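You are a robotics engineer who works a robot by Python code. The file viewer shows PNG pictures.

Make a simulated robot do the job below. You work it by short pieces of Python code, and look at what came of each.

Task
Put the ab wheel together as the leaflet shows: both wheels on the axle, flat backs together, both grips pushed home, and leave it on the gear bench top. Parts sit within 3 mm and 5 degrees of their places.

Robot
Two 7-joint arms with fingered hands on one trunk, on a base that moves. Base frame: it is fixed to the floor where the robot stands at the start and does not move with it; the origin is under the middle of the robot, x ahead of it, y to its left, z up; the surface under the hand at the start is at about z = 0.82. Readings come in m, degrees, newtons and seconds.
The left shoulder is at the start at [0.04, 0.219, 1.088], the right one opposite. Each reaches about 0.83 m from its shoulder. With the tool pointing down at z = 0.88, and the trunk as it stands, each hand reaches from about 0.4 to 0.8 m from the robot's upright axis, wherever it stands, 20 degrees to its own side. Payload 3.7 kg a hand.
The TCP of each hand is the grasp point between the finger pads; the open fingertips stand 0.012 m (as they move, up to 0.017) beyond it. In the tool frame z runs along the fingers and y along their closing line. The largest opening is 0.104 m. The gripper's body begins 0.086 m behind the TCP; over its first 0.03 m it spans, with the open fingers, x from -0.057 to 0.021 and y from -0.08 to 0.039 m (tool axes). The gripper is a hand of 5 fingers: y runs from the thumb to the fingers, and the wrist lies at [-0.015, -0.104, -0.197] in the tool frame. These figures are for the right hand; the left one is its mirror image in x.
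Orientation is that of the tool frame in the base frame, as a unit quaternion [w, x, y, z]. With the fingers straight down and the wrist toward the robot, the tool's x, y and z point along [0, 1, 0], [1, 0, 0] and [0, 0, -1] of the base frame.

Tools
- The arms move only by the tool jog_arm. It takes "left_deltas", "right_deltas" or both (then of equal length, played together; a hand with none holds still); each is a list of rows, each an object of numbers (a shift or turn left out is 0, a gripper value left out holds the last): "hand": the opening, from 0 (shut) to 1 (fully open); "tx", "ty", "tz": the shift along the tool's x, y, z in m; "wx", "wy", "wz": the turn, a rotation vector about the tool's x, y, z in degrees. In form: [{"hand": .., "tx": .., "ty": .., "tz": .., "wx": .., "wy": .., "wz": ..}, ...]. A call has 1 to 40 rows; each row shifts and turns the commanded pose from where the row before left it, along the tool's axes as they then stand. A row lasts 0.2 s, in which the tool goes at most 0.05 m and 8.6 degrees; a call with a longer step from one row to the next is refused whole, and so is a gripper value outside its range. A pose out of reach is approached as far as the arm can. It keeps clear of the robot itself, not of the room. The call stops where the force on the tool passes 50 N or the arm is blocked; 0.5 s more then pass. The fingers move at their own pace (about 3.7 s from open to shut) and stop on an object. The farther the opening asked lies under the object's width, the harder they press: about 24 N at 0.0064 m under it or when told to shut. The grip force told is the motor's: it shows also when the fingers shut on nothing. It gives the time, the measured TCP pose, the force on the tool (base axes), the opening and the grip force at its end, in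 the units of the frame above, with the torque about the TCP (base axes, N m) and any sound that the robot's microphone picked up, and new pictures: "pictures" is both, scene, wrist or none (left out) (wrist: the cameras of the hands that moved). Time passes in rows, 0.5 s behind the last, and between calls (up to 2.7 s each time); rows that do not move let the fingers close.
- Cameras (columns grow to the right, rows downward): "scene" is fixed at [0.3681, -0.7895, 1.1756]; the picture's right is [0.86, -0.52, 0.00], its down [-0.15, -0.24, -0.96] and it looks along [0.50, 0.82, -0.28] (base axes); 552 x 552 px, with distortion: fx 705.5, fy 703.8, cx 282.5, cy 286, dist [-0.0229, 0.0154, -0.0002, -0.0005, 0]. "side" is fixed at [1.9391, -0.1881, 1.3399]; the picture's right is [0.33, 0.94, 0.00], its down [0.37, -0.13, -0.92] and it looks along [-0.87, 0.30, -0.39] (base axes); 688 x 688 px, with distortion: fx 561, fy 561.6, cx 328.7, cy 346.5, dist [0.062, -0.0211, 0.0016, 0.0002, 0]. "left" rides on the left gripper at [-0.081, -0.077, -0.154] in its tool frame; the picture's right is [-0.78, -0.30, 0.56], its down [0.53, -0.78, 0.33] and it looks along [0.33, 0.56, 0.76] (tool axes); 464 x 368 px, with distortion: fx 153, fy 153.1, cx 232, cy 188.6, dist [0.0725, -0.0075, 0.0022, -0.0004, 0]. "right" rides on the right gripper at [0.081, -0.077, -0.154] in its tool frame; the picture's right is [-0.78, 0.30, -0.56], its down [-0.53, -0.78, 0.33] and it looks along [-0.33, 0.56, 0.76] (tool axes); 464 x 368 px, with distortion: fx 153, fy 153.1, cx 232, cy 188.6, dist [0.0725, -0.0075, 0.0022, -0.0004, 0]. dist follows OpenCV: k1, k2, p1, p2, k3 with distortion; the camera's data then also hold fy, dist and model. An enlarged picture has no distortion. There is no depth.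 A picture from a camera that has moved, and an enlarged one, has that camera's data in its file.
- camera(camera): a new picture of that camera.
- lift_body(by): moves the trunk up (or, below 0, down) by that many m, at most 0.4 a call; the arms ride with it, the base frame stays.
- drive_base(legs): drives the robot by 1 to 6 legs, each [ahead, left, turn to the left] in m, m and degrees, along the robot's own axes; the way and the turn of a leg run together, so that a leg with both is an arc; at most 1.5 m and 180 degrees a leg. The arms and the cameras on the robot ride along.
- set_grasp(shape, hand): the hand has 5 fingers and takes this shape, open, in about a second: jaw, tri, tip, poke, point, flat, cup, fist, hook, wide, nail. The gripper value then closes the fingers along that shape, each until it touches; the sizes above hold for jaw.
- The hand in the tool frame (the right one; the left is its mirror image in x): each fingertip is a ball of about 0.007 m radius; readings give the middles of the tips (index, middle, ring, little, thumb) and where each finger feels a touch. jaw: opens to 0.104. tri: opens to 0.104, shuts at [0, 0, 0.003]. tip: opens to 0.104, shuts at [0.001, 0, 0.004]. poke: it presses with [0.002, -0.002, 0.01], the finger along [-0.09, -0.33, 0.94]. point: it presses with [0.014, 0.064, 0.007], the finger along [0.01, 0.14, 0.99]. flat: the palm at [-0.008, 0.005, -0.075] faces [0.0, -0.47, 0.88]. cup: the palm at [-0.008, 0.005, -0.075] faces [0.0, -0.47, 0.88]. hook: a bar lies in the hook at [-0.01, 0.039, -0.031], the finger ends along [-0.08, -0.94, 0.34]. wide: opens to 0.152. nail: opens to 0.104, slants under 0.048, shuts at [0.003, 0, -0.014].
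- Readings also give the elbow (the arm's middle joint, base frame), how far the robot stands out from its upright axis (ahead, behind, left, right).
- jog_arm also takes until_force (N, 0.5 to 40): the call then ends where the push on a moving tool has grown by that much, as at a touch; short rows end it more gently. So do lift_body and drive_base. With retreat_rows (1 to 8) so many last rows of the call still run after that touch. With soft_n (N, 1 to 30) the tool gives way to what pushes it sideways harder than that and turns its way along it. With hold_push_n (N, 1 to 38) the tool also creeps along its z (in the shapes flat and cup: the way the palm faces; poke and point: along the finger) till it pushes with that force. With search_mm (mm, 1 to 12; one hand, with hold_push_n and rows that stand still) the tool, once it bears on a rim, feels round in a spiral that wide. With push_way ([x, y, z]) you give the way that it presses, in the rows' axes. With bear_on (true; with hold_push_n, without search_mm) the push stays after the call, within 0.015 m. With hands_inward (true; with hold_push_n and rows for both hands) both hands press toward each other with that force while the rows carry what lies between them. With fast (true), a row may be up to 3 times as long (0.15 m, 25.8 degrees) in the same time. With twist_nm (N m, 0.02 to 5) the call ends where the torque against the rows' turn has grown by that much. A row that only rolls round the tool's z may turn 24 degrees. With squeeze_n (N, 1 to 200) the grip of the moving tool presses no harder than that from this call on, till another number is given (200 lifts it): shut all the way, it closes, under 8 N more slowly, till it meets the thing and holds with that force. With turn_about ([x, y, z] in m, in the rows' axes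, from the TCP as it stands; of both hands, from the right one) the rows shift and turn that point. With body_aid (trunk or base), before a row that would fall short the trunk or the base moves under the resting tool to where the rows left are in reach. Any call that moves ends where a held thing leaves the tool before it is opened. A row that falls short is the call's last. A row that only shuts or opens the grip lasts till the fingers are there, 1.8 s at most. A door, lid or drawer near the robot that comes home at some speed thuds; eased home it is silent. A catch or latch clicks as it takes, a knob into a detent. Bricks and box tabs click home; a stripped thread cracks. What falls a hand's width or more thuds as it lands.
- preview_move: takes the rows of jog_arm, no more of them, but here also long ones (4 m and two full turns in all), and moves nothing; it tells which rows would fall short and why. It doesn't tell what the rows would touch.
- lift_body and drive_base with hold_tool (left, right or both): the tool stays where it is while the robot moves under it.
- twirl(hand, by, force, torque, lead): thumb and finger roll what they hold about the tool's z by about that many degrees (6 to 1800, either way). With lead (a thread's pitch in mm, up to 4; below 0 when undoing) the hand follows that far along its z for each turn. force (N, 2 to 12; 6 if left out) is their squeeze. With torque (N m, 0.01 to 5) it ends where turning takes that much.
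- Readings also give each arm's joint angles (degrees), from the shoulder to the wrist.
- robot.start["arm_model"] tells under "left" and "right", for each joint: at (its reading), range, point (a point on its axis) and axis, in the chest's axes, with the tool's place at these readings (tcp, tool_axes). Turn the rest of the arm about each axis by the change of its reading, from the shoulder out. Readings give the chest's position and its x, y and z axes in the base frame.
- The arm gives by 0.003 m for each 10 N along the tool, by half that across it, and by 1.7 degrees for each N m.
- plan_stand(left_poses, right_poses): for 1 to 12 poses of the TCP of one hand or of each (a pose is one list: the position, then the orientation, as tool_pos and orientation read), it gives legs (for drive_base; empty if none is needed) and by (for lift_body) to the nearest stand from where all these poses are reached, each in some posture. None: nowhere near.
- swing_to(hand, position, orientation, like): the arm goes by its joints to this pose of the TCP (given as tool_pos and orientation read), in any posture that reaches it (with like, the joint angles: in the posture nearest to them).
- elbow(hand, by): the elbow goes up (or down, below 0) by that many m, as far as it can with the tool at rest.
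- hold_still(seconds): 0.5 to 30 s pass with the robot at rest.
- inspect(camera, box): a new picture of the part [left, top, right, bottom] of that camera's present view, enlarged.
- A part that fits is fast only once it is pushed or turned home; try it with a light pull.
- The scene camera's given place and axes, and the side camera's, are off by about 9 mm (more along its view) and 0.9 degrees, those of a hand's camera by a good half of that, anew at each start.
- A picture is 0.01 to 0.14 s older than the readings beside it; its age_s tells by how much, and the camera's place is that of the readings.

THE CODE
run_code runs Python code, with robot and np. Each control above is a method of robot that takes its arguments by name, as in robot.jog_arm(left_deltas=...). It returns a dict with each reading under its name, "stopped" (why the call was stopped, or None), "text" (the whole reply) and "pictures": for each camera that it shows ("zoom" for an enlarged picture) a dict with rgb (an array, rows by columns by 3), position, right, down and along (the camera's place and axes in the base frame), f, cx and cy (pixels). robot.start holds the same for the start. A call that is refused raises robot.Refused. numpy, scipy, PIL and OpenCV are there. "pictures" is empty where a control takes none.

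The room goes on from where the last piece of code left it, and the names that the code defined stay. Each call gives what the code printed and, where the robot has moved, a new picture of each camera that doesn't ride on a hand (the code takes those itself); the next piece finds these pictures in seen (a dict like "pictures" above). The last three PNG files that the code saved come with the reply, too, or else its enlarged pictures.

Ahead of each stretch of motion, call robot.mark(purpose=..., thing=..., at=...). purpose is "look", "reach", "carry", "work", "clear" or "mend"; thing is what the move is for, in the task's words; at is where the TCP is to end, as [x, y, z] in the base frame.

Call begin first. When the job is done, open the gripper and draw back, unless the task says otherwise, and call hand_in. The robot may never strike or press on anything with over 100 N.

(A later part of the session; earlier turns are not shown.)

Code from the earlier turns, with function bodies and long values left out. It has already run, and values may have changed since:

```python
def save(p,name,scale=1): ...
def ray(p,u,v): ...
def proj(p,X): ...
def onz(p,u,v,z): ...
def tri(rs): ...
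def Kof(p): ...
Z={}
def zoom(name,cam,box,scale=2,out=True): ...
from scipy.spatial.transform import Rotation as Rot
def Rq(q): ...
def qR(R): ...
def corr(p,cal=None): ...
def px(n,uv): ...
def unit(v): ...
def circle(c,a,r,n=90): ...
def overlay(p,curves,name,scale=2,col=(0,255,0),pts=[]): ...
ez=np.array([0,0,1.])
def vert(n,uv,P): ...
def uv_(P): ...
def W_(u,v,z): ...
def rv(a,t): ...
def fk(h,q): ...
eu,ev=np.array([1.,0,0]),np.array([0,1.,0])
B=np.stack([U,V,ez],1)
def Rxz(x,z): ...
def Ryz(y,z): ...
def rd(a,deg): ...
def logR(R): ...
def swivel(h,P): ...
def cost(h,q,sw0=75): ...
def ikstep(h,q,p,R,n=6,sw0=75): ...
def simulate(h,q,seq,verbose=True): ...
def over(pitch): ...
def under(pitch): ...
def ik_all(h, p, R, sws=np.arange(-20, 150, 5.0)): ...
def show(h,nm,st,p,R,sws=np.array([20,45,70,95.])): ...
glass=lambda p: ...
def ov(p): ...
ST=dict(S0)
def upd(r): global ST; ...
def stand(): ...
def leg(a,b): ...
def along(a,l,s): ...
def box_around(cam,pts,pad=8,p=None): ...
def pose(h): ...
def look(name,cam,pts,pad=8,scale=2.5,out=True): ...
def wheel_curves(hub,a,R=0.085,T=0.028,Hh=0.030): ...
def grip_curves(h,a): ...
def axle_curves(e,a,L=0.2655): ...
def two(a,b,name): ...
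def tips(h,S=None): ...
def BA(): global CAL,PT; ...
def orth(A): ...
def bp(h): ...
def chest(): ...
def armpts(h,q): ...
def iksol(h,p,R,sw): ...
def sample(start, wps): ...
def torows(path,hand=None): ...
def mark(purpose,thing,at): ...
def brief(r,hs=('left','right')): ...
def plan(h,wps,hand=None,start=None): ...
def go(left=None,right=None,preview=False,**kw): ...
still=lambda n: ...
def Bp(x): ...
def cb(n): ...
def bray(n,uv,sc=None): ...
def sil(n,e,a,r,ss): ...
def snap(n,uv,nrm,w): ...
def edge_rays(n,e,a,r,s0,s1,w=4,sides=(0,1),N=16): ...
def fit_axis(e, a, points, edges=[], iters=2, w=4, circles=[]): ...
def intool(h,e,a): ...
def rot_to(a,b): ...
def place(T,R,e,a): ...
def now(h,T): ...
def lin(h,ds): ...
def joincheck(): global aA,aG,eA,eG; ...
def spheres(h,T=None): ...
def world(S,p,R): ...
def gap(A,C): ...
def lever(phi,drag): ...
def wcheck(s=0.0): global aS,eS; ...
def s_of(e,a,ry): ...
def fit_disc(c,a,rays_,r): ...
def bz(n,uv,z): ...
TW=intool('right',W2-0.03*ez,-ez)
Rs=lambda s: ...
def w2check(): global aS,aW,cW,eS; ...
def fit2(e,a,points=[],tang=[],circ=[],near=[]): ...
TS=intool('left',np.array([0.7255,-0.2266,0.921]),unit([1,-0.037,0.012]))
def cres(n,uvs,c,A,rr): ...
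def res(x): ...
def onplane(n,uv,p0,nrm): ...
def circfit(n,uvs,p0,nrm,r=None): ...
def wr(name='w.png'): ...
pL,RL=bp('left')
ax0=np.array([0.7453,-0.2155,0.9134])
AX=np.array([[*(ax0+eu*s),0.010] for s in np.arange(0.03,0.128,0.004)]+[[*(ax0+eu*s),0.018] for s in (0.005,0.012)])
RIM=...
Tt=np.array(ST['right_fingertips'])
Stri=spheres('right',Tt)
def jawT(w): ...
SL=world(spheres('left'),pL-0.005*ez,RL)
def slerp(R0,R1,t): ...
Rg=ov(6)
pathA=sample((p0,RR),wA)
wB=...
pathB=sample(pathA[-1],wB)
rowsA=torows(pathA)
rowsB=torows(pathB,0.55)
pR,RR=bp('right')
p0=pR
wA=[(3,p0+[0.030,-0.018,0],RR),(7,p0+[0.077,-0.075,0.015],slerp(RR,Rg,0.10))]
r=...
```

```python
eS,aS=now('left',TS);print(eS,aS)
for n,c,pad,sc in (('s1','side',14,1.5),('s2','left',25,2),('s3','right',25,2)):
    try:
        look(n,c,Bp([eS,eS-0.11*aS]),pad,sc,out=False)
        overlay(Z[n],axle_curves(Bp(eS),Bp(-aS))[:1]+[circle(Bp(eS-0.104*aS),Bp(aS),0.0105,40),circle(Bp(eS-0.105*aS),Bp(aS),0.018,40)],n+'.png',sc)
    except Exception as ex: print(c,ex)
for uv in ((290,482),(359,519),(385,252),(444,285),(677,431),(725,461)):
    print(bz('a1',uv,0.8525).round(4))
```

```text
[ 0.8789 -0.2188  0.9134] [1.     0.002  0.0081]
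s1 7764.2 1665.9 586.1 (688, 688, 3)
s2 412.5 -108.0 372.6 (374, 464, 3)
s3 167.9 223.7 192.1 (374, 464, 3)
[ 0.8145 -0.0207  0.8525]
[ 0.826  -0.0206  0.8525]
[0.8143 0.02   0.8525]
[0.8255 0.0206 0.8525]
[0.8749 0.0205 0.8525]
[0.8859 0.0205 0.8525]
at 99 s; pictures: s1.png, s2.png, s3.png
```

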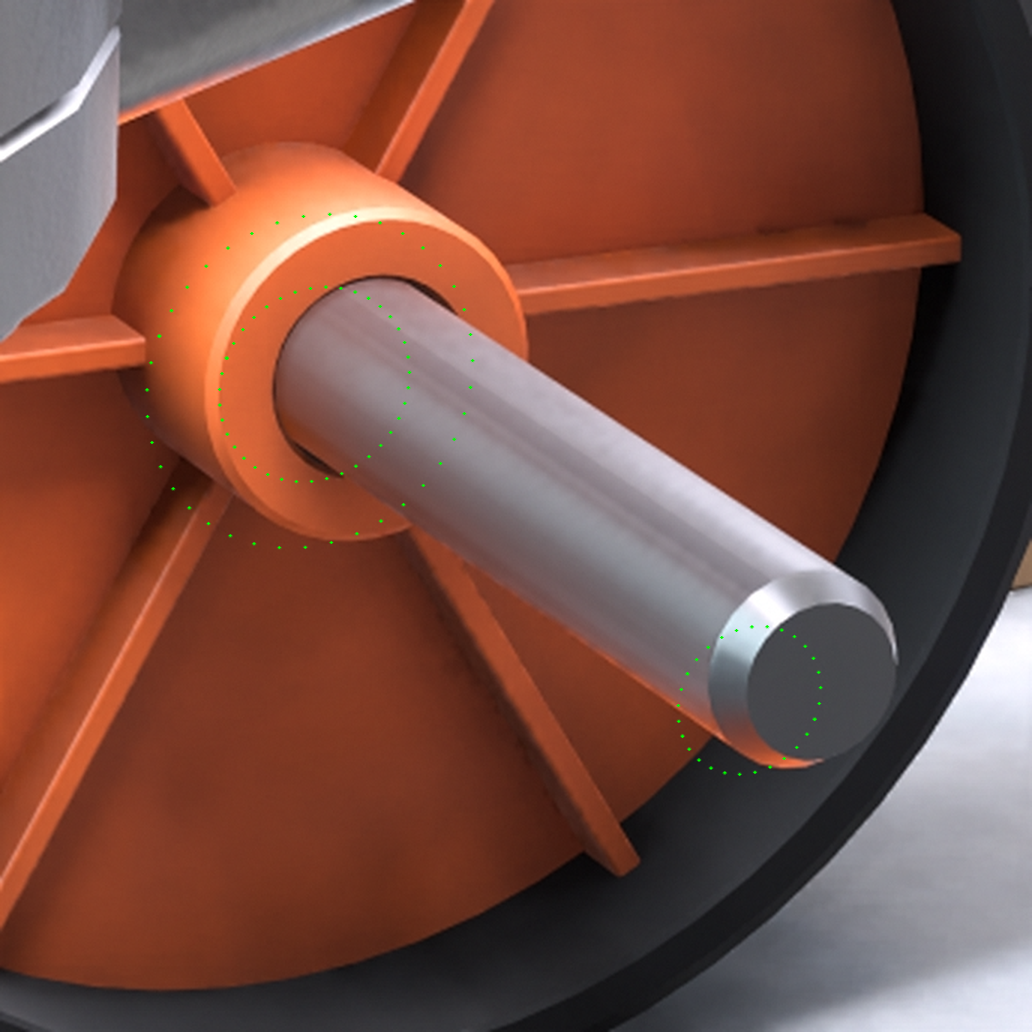

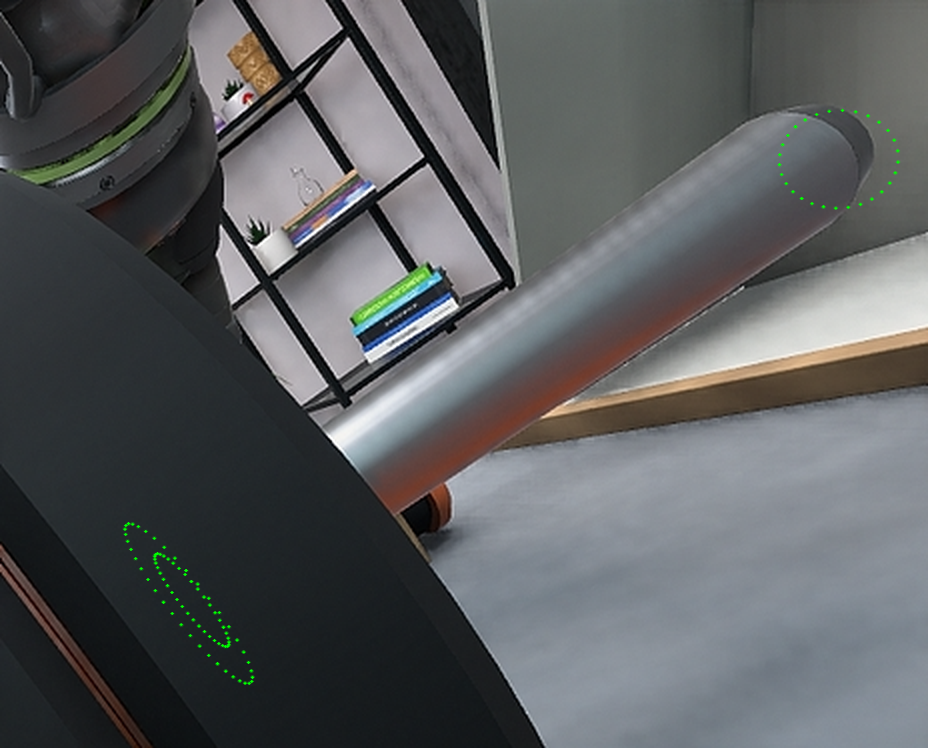

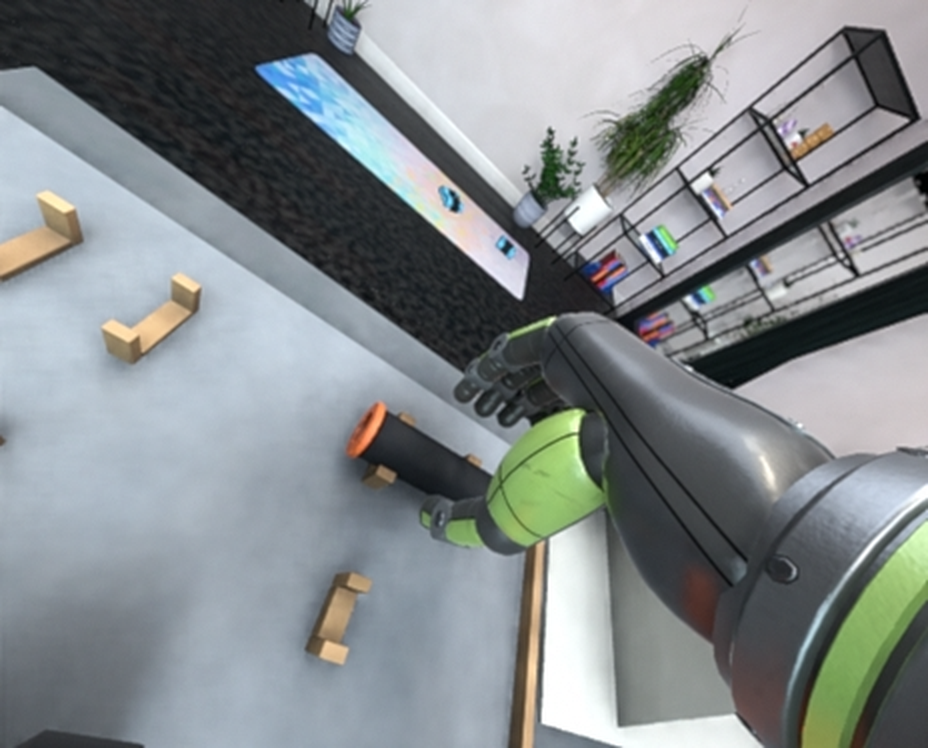

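```python
eX,aX=fit2(eS,aS,points=[(bray('s1',(821,681)),0),(bray('s1',(370,377)),-0.104)],tang=[(bray('s2',uv),0.01) for uv in ((325,430),(740,127),(400,513),(800,246))],circ=[(bray('s2',uv),0,0.0075) for uv in ((825,103),(862,120),(875,150))]+[(bray('s2',uv),-0.004,0.010) for uv in ((790,111),(838,130),(858,168))])
print(eX,aX,eX-0.134*aX)
pR,RR=bp('right')
pg=np.array([0.8395,-0.0026,0.8465])
rows=plan('right',[(6,pg,RR)],hand=0.52)
r=go(right=rows)
if r['stopped'] is None and np.linalg.norm(r['right_force'] if 'right_force' in r else [0])<4:
    r=go(right=[{'hand':0.0}])
    look('a1','right',Bp([[0.79,-0.0015,0.83],[0.91,-0.0015,0.85],[0.84,-0.03,0.87],[0.84,0.03,0.87]]),12,2)
print([k for k in r.keys()])
```

```text
res mm [ 0.2  0.3 -0.2  0.1  0.3  0.  -0.5 -0.1 -0.1  0.3  0.4  0.3  0.2 -0.  -0.2 -0.3]
[ 0.882  -0.2128  0.9148] [0.9998 0.0129 0.0167] [ 0.7481 -0.2145  0.9125]
t 101.2 stopped: None
  | left_touch: [[-0.007, 0.013, 0.001], [0.0105, 0.0125, -0.0002], [0.0266, 0.0112, -0.0012], [0.0424, 0.0116, -0.0118], [-0.0001, -0.016, 0.0005]]
  | right joints allow a turn about the tool's z of: [20.0, -20.0]
left p [ 0.6732 -0.2109  0.909 ] x [-0.998  0.051  0.02 ] z [ 0.025  0.742 -0.67 ] 
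   F [ 0.  -0.2 -2.4] T [0.02 0.2  0.02] w 0.02 ff 24.0 q [66.6, 46.1, -91.2, 128.1, -19.7, -79.8, 92.1] el [ 0.364 -0.479  0.993]
right p [ 0.8392 -0.0005  0.8481] x [-1.    -0.003 -0.002] z [ 0.002  0.102 -0.995] 
   F [ 0.6 -0.6  0.1] T [-0.01 -0.01  0.  ] w 0.0537 ff 0.0 q [82.8, 1.6, -83.7, 35.9, -127.5, 53.6, -135.9] el [ 1.004 -0.381  1.05 ]
chest [ 0.7947 -0.7337  1.0881]
t 103.3 stopped: None
  | left_mean force: [0.34, 0.16, -2.48]
  | left_touch: [[-0.0063, 0.0142, 0.0013], [0.0097, 0.012, -0.0002], [0.0268, 0.0107, -0.001], [0.0431, 0.0108, -0.012], [0.0004, -0.0164, 0.0014]]
  | right_mean force: [-0.32, 1.64, 0.15]
  | right_touch: [[0.0053, 0.0141, 0.0034], [-0.0097, 0.0138, 0.0031], [-0.0265, 0.0152, -0.0017], [-0.0426, 0.0128, -0.0114], [0.0004, -0.0156, 0.0018]]
  | right joints allow a turn about the tool's z of: [20.0, -20.0]
left p [ 0.6733 -0.2108  0.909 ] x [-0.998  0.051  0.02 ] z [ 0.025  0.742 -0.67 ] 
   F [-0.3 -0.  -2.4] T [-0.03  0.19 -0.02] w 0.0191 ff 24.0 q [66.6, 46.1, -91.2, 128.2, -19.7, -79.9, 92.0] el [ 0.362 -0.483  0.996]
right p [ 0.8396 -0.0006  0.8462] x [-1.    -0.008 -0.002] z [ 0.001  0.101 -0.995] 
   F [-0.9  5.1  0.5] T [0.   0.   0.16] w 0.0212 ff 24.5 q [82.7, 1.8, -83.7, 36.2, -127.5, 53.5, -136.1] el [ 1.007 -0.377  1.05 ]
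chest [ 0.7939 -0.733   1.0863]
a1 669.0 208.3 69.1 (374, 464, 3)
['stopped', 'text', 'time_s', 'left_tool_pos', 'left_orientation', 'left_wrist_force', 'left_mean force', 'left_ft_torque', 'left_width', 'left_finger_force', 'left_shape', 'left_fingertips', 'left_touch', 'left_joint angles', 'left_elbow', 'right_tool_pos', 'right_orientation', 'right_wrist_force', 'right_mean force', 'right_ft_torque', 'right_width', 'right_finger_force', 'right_shape', 'right_fingertips', 'right_touch', 'right_joint angles', 'right_elbow', "right joints allow a turn about the tool's z of", 'trunk travel left (down, up)', 'robot x, y, heading', 'stands out', 'chest position', 'chest axes', 'pictures']
at 103 s; pictures: scene, side, a1.png
```

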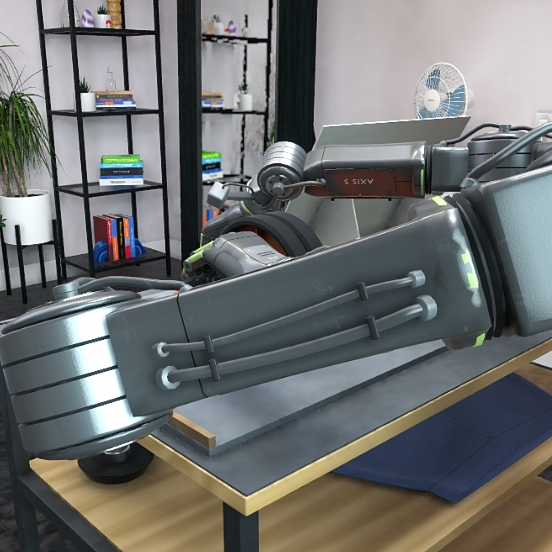

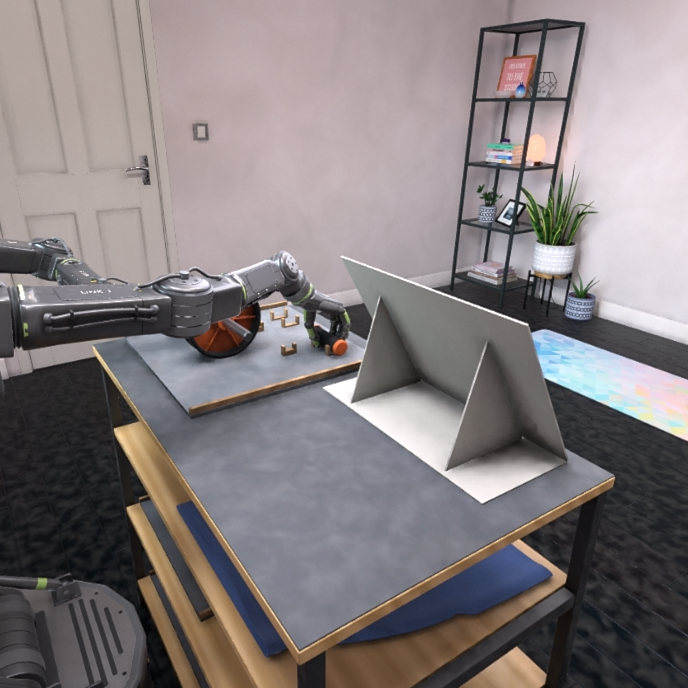

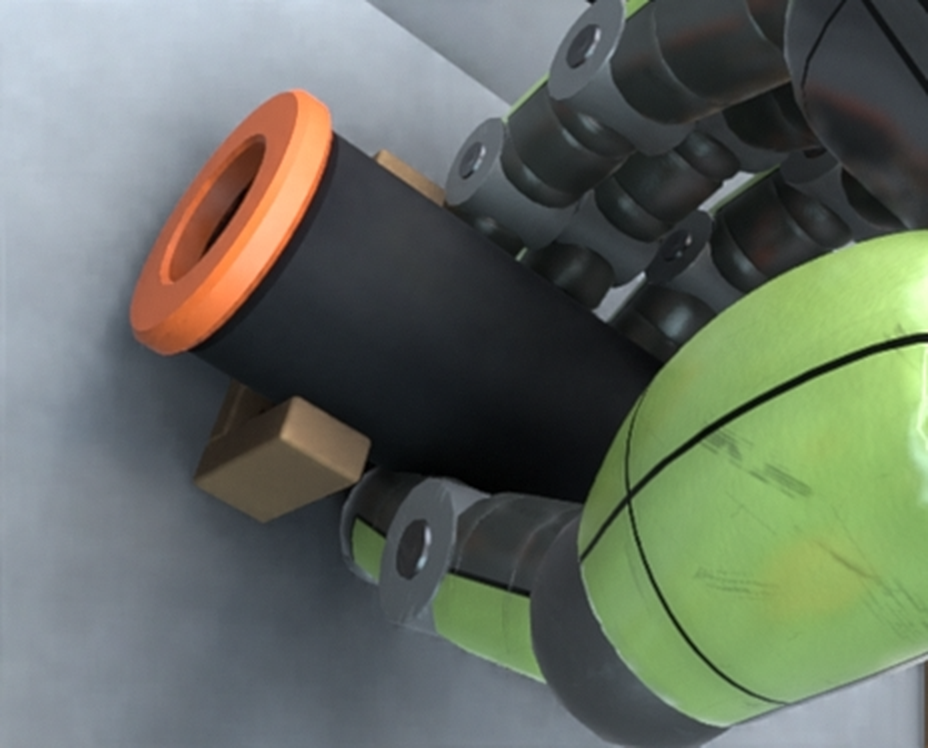

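```python
pR,RR=bp('right');pL,RL=bp('left')
eG,aG=fit2([0.7965,-0.0015,0.852],eu,points=[(bray('a1',(214,211)),0)],tang=[(bray('a1',uv),0.016) for uv in ((336,134),(660,360),(194,351),(366,461))],circ=[(bray('a1',uv),0,0.0115) for uv in ((262,134),(165,287))]+[(bray('a1',uv),0.0015,0.019) for uv in ((303,90),(134,335))])
print(eG,aG);TG2=intool('right',eG,aG);print(TG2)
AX=np.array([[*(eX-aX*s),0.010] for s in np.arange(0.004,0.105,0.004)])
RIM=np.array([[*(eX+aX*(s-0.134)+0.078*(np.cos(t)*ev+np.sin(t)*ez)),0.008] for s in (0.021,-0.021,0) for t in np.linspace(0,6.28,70)])
SL=world(spheres('left'),pL,RL)
SR=np.vstack([spheres('right')]+[[[*(TG2[0]+TG2[1]*s),0.02]] for s in np.arange(0.006,0.106,0.01)])
pj,Rj=place(TG2,ov(8),eX+0.018*aX,aX)
wC=[(3,pR+[0,-0.002,0.034],RR),(7,np.array([0.872,-0.085,0.922]),slerp(RR,Rj,.3)),(10,np.array([0.932,-0.158,0.922]),slerp(RR,Rj,.7)),(14,pj,Rj)]
for i,(p,R) in enumerate(sample((pR,RR),wC)+[place(TG2,Rj,eX-s*aX,aX) for s in (0.05,0.104)]):
    Wd=world(SR,p,R)
    print(i,p.round(3),'axle %.3f rim %.3f left %.3f zmin %.3f umax(v>-.1) %.3f'%(gap(Wd,AX),gap(Wd,RIM),gap(Wd,SL),(Wd[:,2]-Wd[:,3]).min(),max([0]+[w[0]+w[3] for w in Wd if w[1]+w[3]>-0.1])))
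go(right=plan('right',wC)+[dict(tx=0.125)],preview=True);
```

```text
res mm [-0.3 -0.1 -0.1  0.1  0.1 -0.2  0.  -0.2 -0.1  0.1  0.2]
[ 0.7945 -0.0035  0.8534] [ 0.9969 -0.0594  0.0517]
(array([ 0.0451, -0.0018, -0.0074]), array([-0.9965, -0.0617, -0.0566]))
0 [ 0.84  -0.001  0.846] axle 0.082 rim 0.034 left 0.108 zmin 0.834 umax(v>-.1) 0.910
1 [ 0.84  -0.001  0.852] axle 0.087 rim 0.037 left 0.110 zmin 0.839 umax(v>-.1) 0.910
2 [ 0.84  -0.001  0.862] axle 0.095 rim 0.044 left 0.114 zmin 0.849 umax(v>-.1) 0.910
3 [ 0.84  -0.002  0.875] axle 0.105 rim 0.052 left 0.119 zmin 0.862 umax(v>-.1) 0.910
4 [ 0.841 -0.007  0.888] axle 0.114 rim 0.059 left 0.123 zmin 0.875 umax(v>-.1) 0.912
5 [ 0.848 -0.027  0.903] axle 0.118 rim 0.059 left 0.122 zmin 0.891 umax(v>-.1) 0.919
6 [ 0.859 -0.056  0.916] axle 0.100 rim 0.059 left 0.120 zmin 0.904 umax(v>-.1) 0.930
7 [ 0.872 -0.085  0.922] axle 0.076 rim 0.052 left 0.121 zmin 0.909 umax(v>-.1) 0.943
8 [ 0.895 -0.114  0.922] axle 0.052 rim 0.061 left 0.131 zmin 0.909 umax(v>-.1) 0.953
9 [ 0.922 -0.143  0.922] axle 0.037 rim 0.086 left 0.152 zmin 0.909 umax(v>-.1) 0.000
10 [ 0.934 -0.164  0.922] axle 0.019 rim 0.100 left 0.154 zmin 0.909 umax(v>-.1) 0.000
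11 [ 0.939 -0.181  0.919] axle 0.007 rim 0.108 left 0.146 zmin 0.906 umax(v>-.1) 0.000
12 [ 0.943 -0.195  0.914] axle -0.000 rim 0.113 left 0.138 zmin 0.901 umax(v>-.1) 0.000
13 [ 0.944 -0.203  0.909] axle -0.002 rim 0.115 left 0.133 zmin 0.896 umax(v>-.1) 0.000
14 [ 0.945 -0.206  0.907] axle -0.002 rim 0.115 left 0.130 zmin 0.893 umax(v>-.1) 0.000
15 [ 0.877 -0.207  0.905] axle -0.030 rim 0.075 left 0.092 zmin 0.892 umax(v>-.1) 0.000
16 [ 0.823 -0.208  0.905] axle -0.030 rim 0.023 left 0.078 zmin 0.891 umax(v>-.1) 0.000
every row is in reach
right fingertips at the last pose, as now bent (base frame): [[0.836, -0.003, 0.909], [0.851, 0.002, 0.909], [0.867, 0.009, 0.913], [0.884, 0.011, 0.924], [0.852, -0.037, 0.905]]
at 103 s; pictures: scene, side
```

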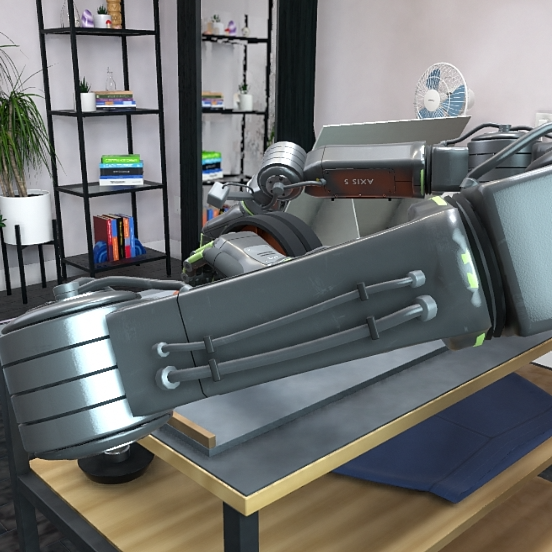

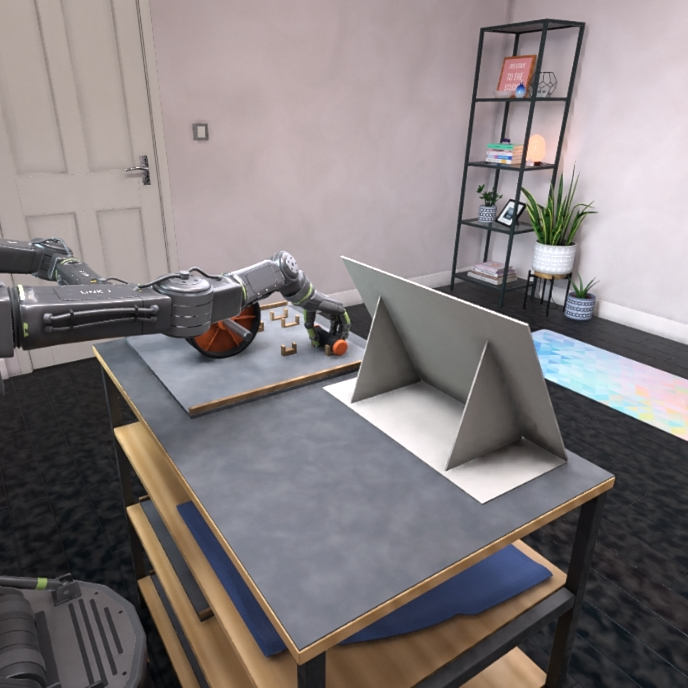

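```python
mark('carry','second grip to the axle',pj)
r=go(right=plan('right',wC))
def chk():
    global eG,aG
    eG,aG=now('right',TG2);print(eG,aG,eX,aX)
    for n,c,pad,sc in (('s1','side',14,1.5),('s2','left',25,2),('s3','right',25,2)):
        try:
            look(n,c,Bp([eX-0.11*aX,eG+(0.11 if c!='left' else 0.02)*aG]),pad,sc,out=False)
            overlay(Z[n],axle_curves(Bp(eX),Bp(-aX))[:1]+[circle(Bp(eX-0.104*aX),Bp(aX),0.0105,40),circle(Bp(eX-0.105*aX),Bp(aX),0.018,40)]+grip_curves(Bp(eG),Bp(aG)),n+'.png',sc)
        except Exception as ex: print(c,ex)
chk()
```

```text
t 107.0 stopped: None
  | left_touch: [[-0.0057, 0.0136, 0.0008], [0.0096, 0.011, -0.0001], [0.0273, 0.0109, -0.0015], [0.0427, 0.0127, -0.012], [0.0003, -0.0161, 0.0005]]
  | right_touch: [[0.007, 0.0135, 0.0029], [-0.0105, 0.0137, 0.0015], [-0.0268, 0.0134, -0.0006], [-0.0418, 0.0105, -0.0117], [0.0013, -0.0167, 0.002]]
  | right joints allow a turn about the tool's z of: [310.0, -40.0]
left p [ 0.6749 -0.2111  0.9101] x [-0.999  0.051  0.021] z [ 0.024  0.742 -0.67 ] 
   F [ 0.7 -0.6 -3.1] T [0.   0.17 0.02] w 0.019 ff 24.0 q [66.6, 46.1, -91.2, 128.0, -19.6, -79.7, 92.1] el [ 0.364 -0.48   0.993]
right p [ 0.9438 -0.208   0.9072] x [-0.997 -0.077  0.03 ] z [-0.041  0.134 -0.99 ] 
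   F [ 0.3  0.9 -0.4] T [-0.01  0.    0.01] w 0.0204 ff 24.6 q [83.5, 47.6, -81.8, 115.5, -132.8, 74.0, -112.0] el [ 1.237 -0.471  1.063]
chest [ 0.7959 -0.7341  1.0878]
[ 0.8993 -0.2143  0.9157] [0.9998 0.0083 0.0173] [ 0.882  -0.2128  0.9148] [0.9998 0.0129 0.0167]
s1 4783.4 1009.4 403.5 (688, 688, 3)
s2 326.4 -3.1 372.9 (374, 464, 3)
s3 296.8 322.5 204.8 (374, 464, 3)
at 107 s; pictures: scene, side, s1.png, s2.png, s3.png
```

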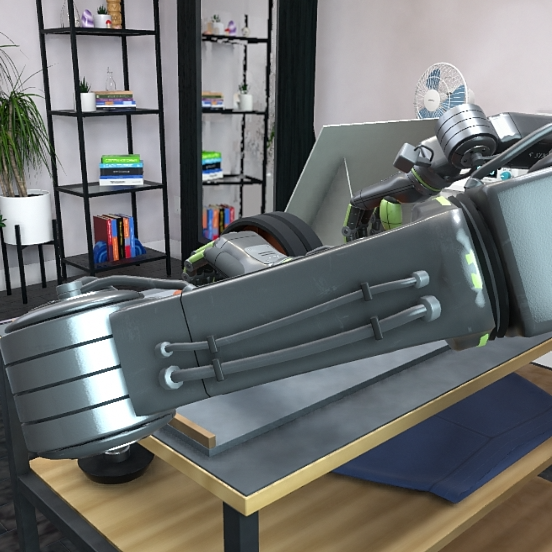

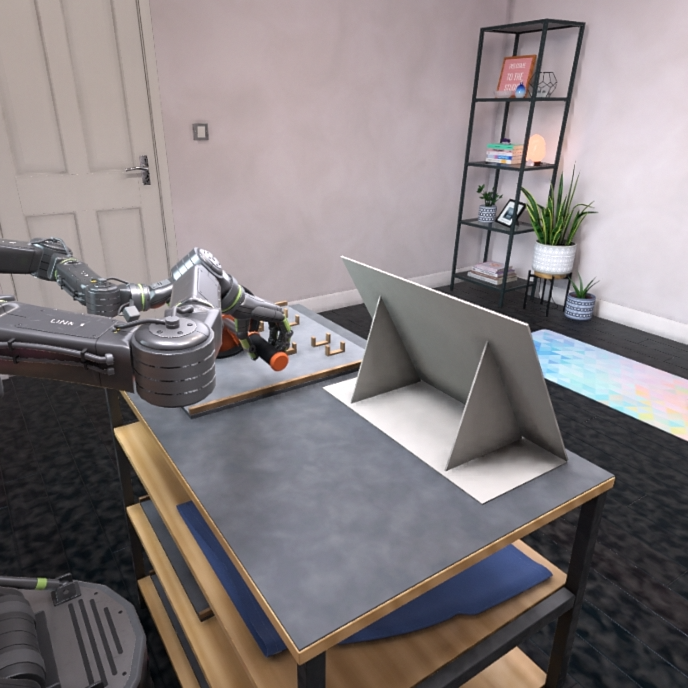

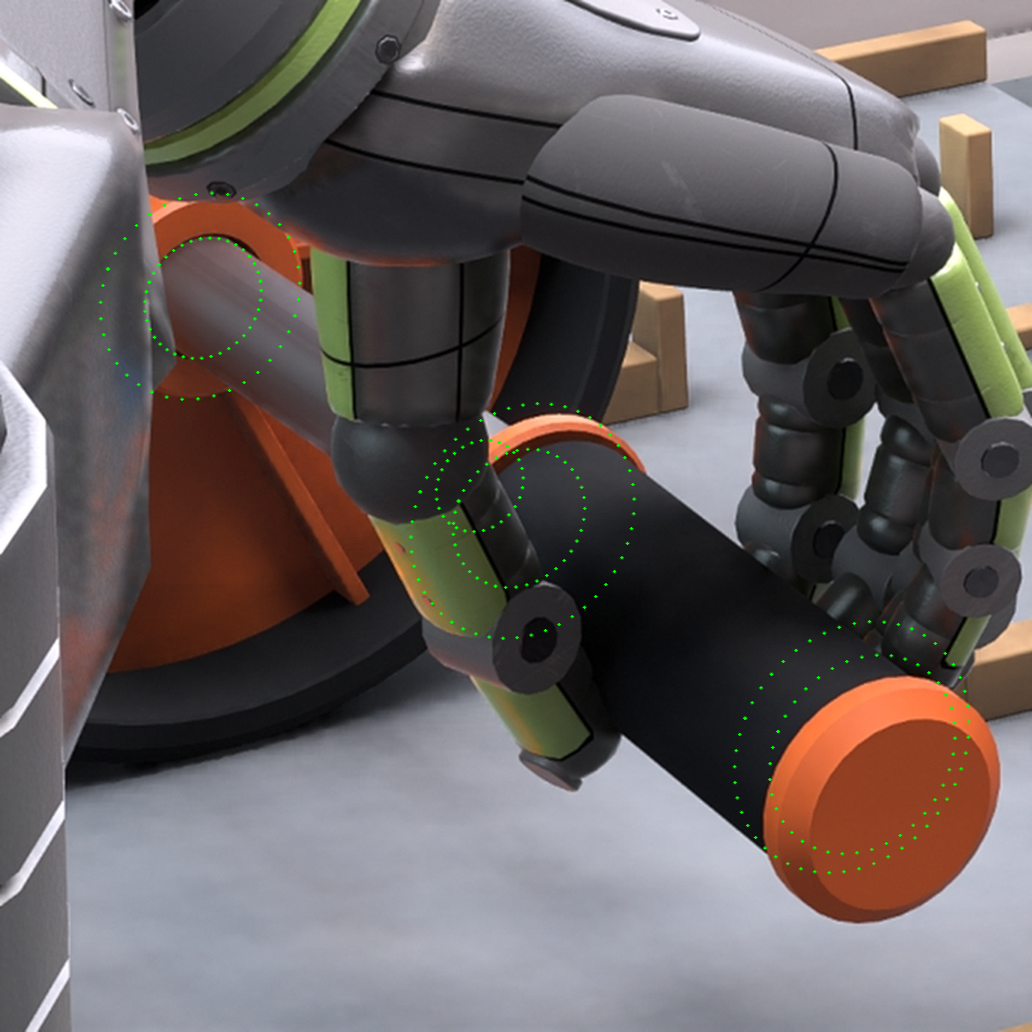

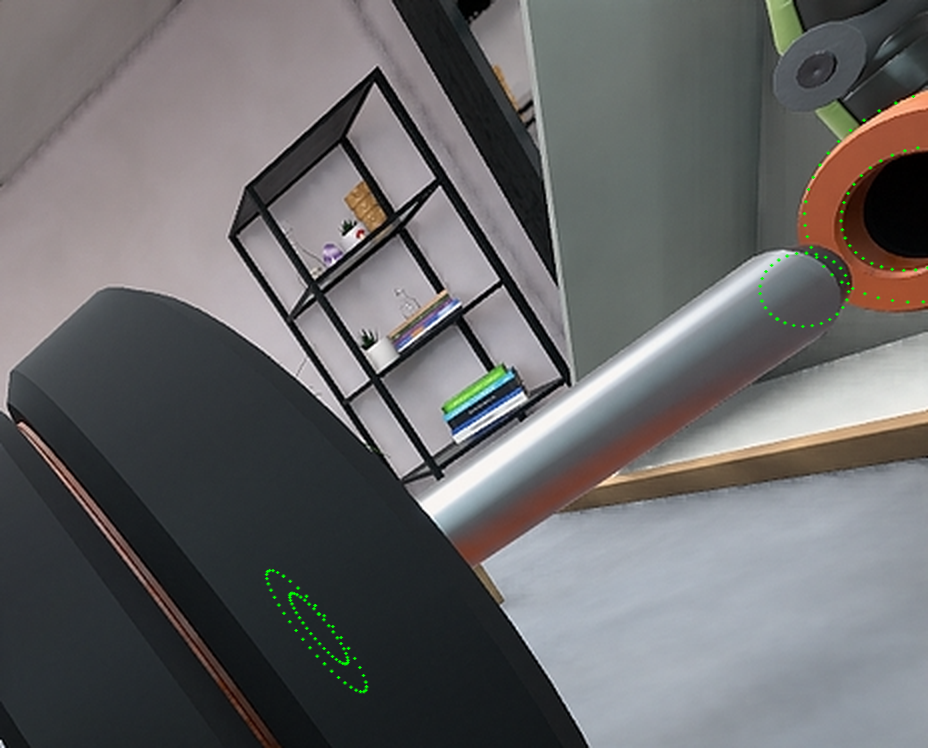

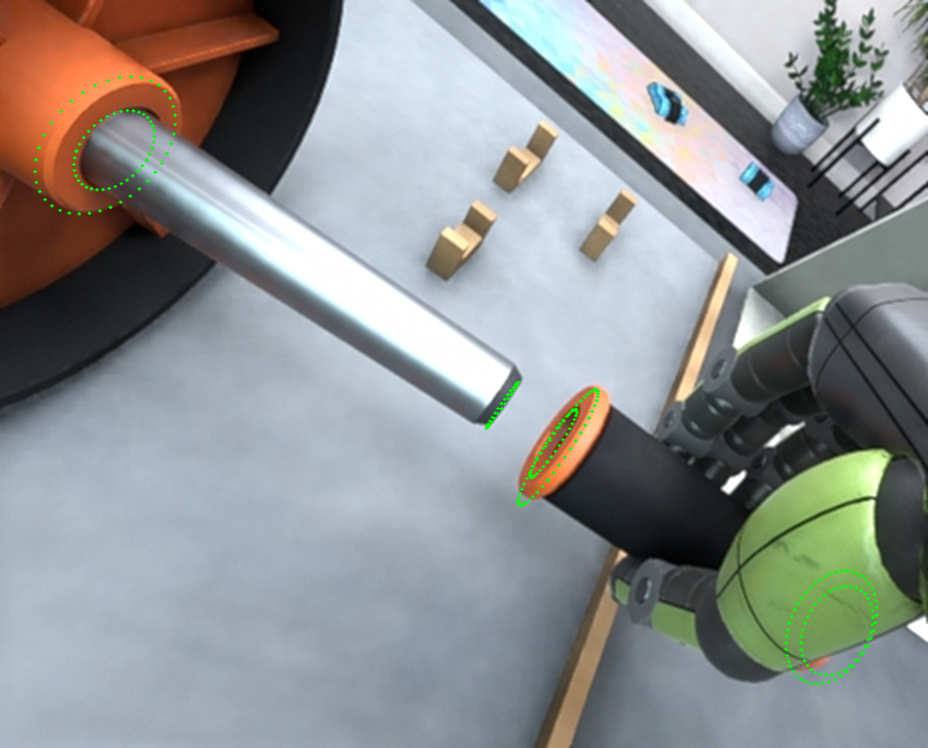

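```python
look('t1','right',Bp([eX-0.02*aX,eG+0.05*aG]),16,2)
look('t2','left',Bp([eX-0.015*aX,eG+0.003*aG]),18,2)
```

```text
t1 733.1 334.9 142.7 (374, 464, 3)
t2 785.3 -659.8 761.5 (374, 464, 3)
at 107 s; pictures: t1.png, t2.png
```

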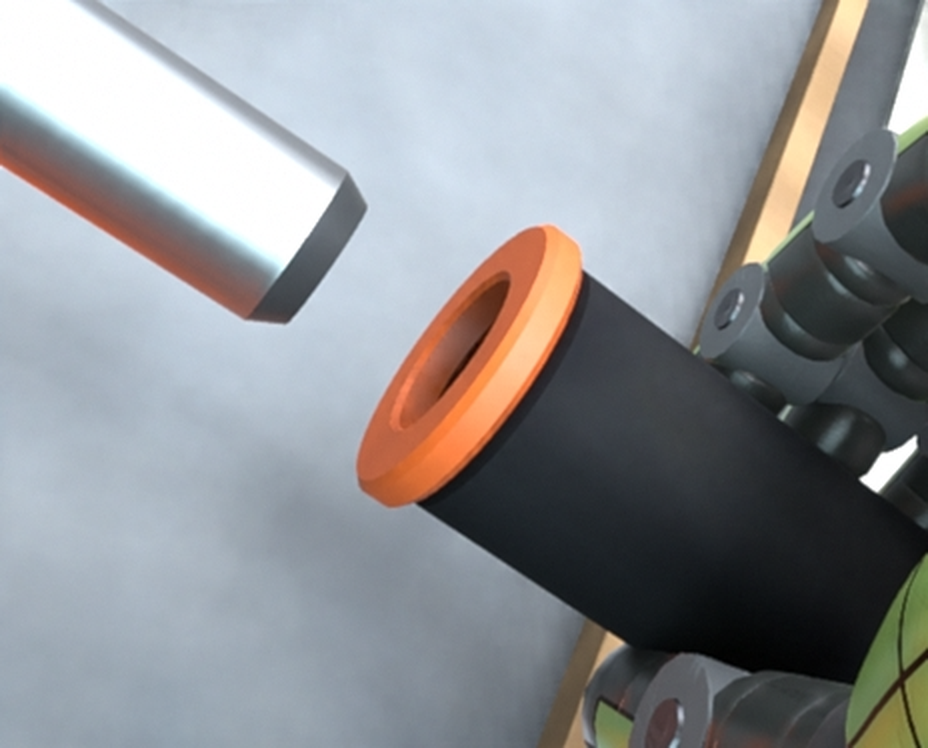

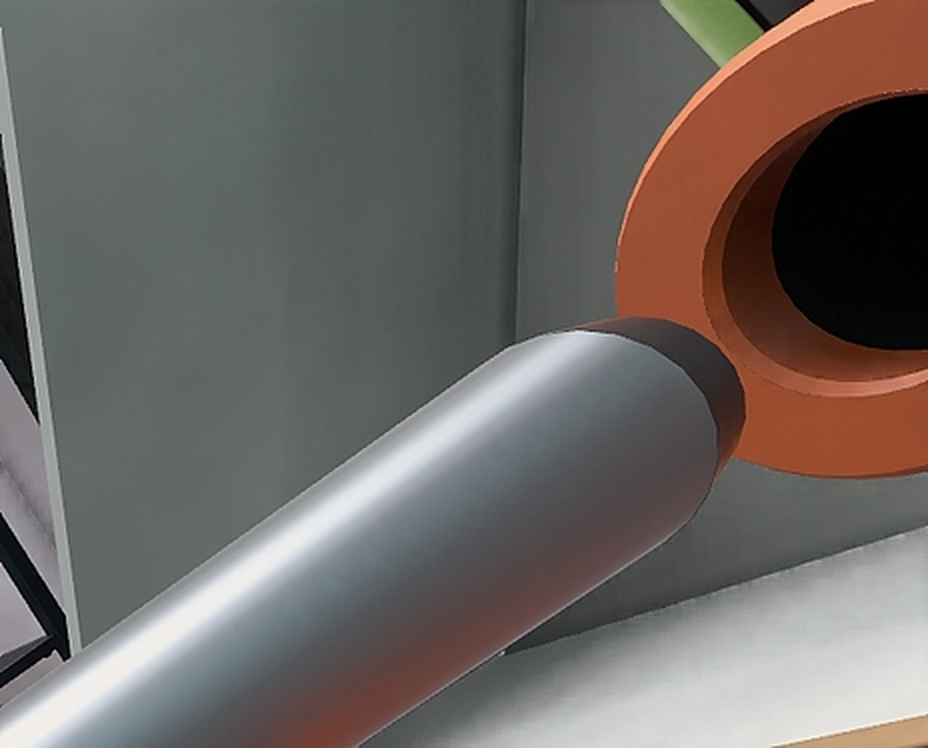

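```python
eX,aX=fit2(eX,aX,points=[(bray('t1',(326.5,264)),0),(bray('s3',(120,146)),-0.104),(bray('s1',(207,295)),-0.104)],
  tang=[(bray('t1',uv),0.01) for uv in ((102,0),(345,170),(0,165),(245,320))]+[(bray('s3',uv),0.01) for uv in ((272,195),(213,262))]+[(bray('t2',uv),0.01) for uv in ((70,658),(505,348),(358,747),(670,537))]+[(bray('s2',uv),0.01) for uv in ((418,502),(474,568))],
  circ=[(bray('t2',uv),0,0.0075) for uv in ((640,317),(690,328),(730,362),(746,405))]+[(bray('t2',uv),-0.004,0.010) for uv in ((580,329),(650,346),(700,392),(718,455))])
eG,aG=fit2(eG,aG,points=[(bray('t1',(450,351)),0),(bray('s1',(903,814)),0.110)],
  tang=[(bray('t1',uv),0.016) for uv in ((585,271),(920,527),(418,503),(625,643))]+[(bray('s1',uv),0.016) for uv in ((648,475),(860,640),(625,737),(762,848))],
  circ=[(bray('t2',uv),0,0.0113) for uv in ((920,89),(830,112),(750,165),(702,265),(722,342),(790,386),(860,397),(925,390))]+[(bray('s1',uv),0.003,0.019) for uv in ((505,433),(560,414),(615,432),(642,462))])
print(eX,aX);print(eG,aG);d=eG-eX;print(d-(d@aX)*aX,d@aX)
print([np.round(B.T@np.array(Z[n]['position']),4) for n in ('s2','t2','s3','t1')])
```

```text
res mm [ 0.3  0.4  0.4  0.3  0.6  0.3 -0.2 -0.2  0.2  0.4  0.1 -0.3 -0.4  0.7  0.5  0.  -0.2  0.3  0.3 -0.8 -0.1  0.2  0.3  0.3  0.5  0.   0.   0.   0.1]
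res mm [ 0.4  0.4  0.4  0.1  0.  -0.1  0.9  0.9 -0.3 -0.   0.1  0.1  0.8  0.5 -0.1 -0.2  0.1 -0.1 -0.2 -0.5 -0.3  0.3 -0.1 -0.1 -0.7 -0.4]
[ 0.883  -0.2121  0.9156] [0.9998 0.0144 0.0148]
[ 0.9    -0.2119  0.915 ] [ 0.9964  0.0394 -0.0748]
[ 0.     -0.0001 -0.0008] 0.01692728567739346
[array([ 0.7489, -0.3818,  0.9548]), array([ 0.7489, -0.3818,  0.9548]), array([ 0.8747, -0.3107,  1.0524]), array([ 0.8747, -0.3107,  1.0524])]
at 107 s; pictures: none, as the robot has not moved
```

```python
TG2=intool('right',eG,aG);TX=intool('left',eX,aX);pR,RR=bp('right')
p1,R1=place(TG2,RR,eX+0.006*aX,aX)
path=sample((pR,RR),[(3,p1,R1)])
for s in np.cumsum([0.004]*4+[0.012]*7+[0.003]*4): path.append((p1-s*aX,R1))
mark('work','second grip onto the axle',path[-1][0])
r=go(right=torows(path),until_force=6)
eG,aG=now('right',TG2);eX2,aX2=now('left',TX);print(eG,aG,eX2,aX2,'depth',(eX2-eG)@aX2)
look('t1','right',Bp([eG-0.03*aX,eG+0.05*aG]),25,2)
```

```text
t 113.0 stopped: None
  | left_touch: [[-0.0066, 0.0136, 0.0005], [0.0109, 0.0119, 0.0004], [0.0264, 0.013, -0.0012], [0.0426, 0.0125, -0.0109], [0.0015, -0.0155, 0.0017]]
  | right_touch: [[0.0062, 0.0129, 0.0029], [-0.0107, 0.013, 0.0025], [-0.0275, 0.0137, -0.0009], [-0.0429, 0.0123, -0.0107], [-0.0005, -0.0159, 0.001]]
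  | right joints allow a turn about the tool's z of: [300.0, -50.0]
left p [ 0.672  -0.2094  0.9096] x [-0.999  0.048  0.021] z [ 0.022  0.742 -0.67 ] 
   F [-2.8  0.8 -3.2] T [0.02 0.18 0.  ] w 0.0191 ff 24.1 q [66.6, 46.3, -91.1, 128.0, -19.6, -79.7, 92.1] el [ 0.361 -0.484  0.995]
right p [ 0.8205 -0.2105  0.9111] x [-0.997 -0.046 -0.055] z [ 0.049  0.136 -0.99 ] 
   F [ 2.4  1.  -0.7] T [0.03 0.01 0.01] w 0.0202 ff 24.1 q [86.6, 23.1, -84.9, 106.4, -136.5, 88.7, -102.1] el [ 1.119 -0.399  1.07 ]
chest [ 0.7948 -0.7345  1.0871]
[ 0.7761 -0.213   0.9152] [0.9999 0.0084 0.011 ] [ 0.8802 -0.2098  0.915 ] [0.9997 0.0169 0.0146] depth 0.10410433671879865
t1 641.9 307.3 144.3 (374, 464, 3)
at 113 s; pictures: scene, side, t1.png
```

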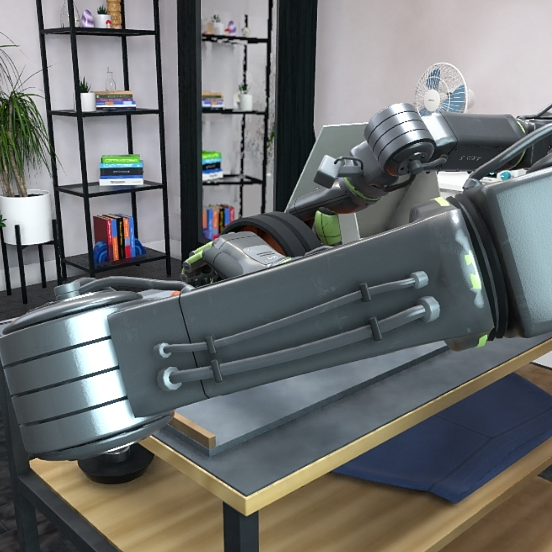

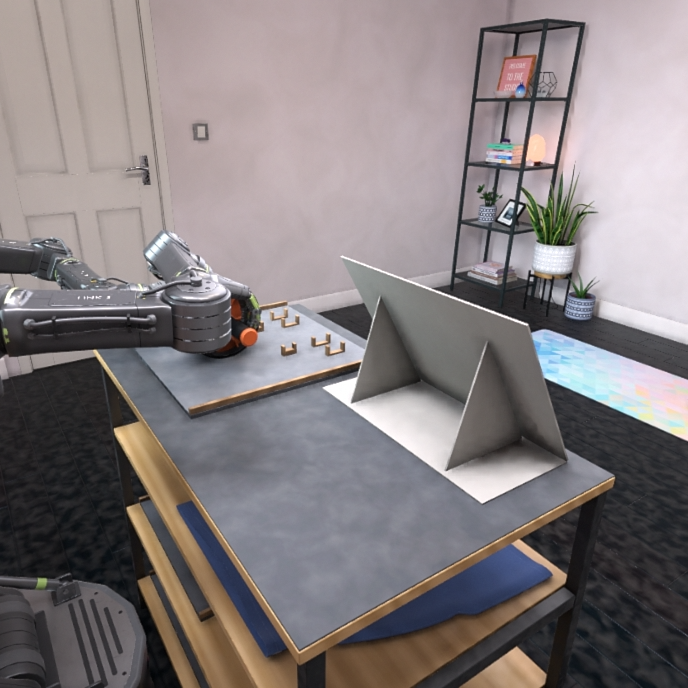

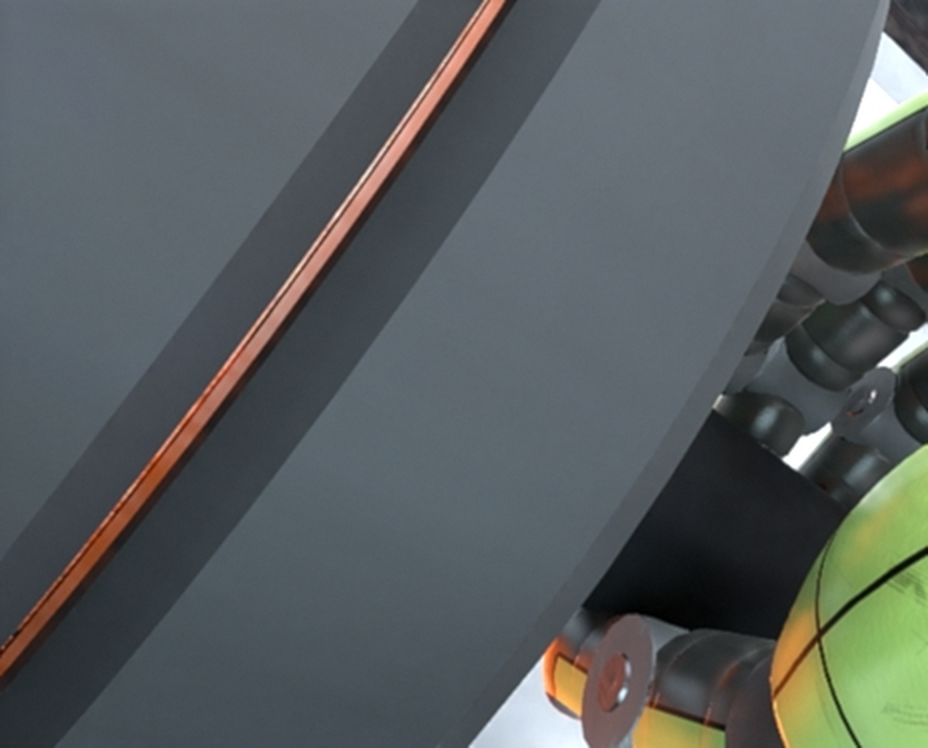

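```python
pR,RR=bp('right')
mark('work','push the second grip home',pR-0.007*aX)
r=go(left=lin('left',[aX*0.0008]*9),right=lin('right',[-aX*0.0008]*9),until_force=22)
print([l for l in r['text'].split('\n') if 'heard' in l or 'sound' in l])
eG,aG=now('right',TG2);eX2,aX2=now('left',TX);print(eG,aG,eX2,aX2,'depth',(eX2-eG)@aX2)
wr()
```

```text
t 115.3 stopped: None
  | left_touch: [[-0.0062, 0.0139, 0.0003], [0.0106, 0.0133, -0.0007], [0.0273, 0.0117, -0.0008], [0.0452, 0.012, -0.0107], [0.002, -0.0151, 0.0007]]
  | right_touch: [[0.0067, 0.0126, 0.003], [-0.0102, 0.014, 0.0028], [-0.0275, 0.0137, -0.0013], [-0.0433, 0.0125, -0.0114], [-0.0009, -0.016, 0.0009]]
  | left joints allow a turn about the tool's z of: [90.0, -90.0]
  | right joints allow a turn about the tool's z of: [290.0, -50.0]
  | heard: snap
left p [ 0.6741 -0.2091  0.9086] x [-0.999  0.038  0.027] z [ 0.01   0.743 -0.669] 
   F [-12.6  -0.1  -3.2] T [-0.01  0.21  0.03] w 0.019 ff 24.2 q [66.5, 45.3, -90.9, 127.6, -19.4, -80.9, 91.5] el [ 0.363 -0.48   0.995]
right p [ 0.8183 -0.2094  0.9089] x [-0.997 -0.04  -0.061] z [ 0.055  0.137 -0.989] 
   F [13.3  0.8 -1. ] T [ 0.05  0.02 -0.03] w 0.0201 ff 24.3 q [86.6, 22.2, -85.1, 105.7, -136.7, 89.2, -101.8] el [ 1.118 -0.396  1.072]
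chest [ 0.7948 -0.7346  1.0871]
['heard: snap']
[ 0.7738 -0.2116  0.9127] [0.9999 0.0024 0.0169] [ 0.8823 -0.2073  0.9128] [0.9996 0.0272 0.0088] depth 0.1085556019820093
at 115 s; pictures: scene, side, w.png
```

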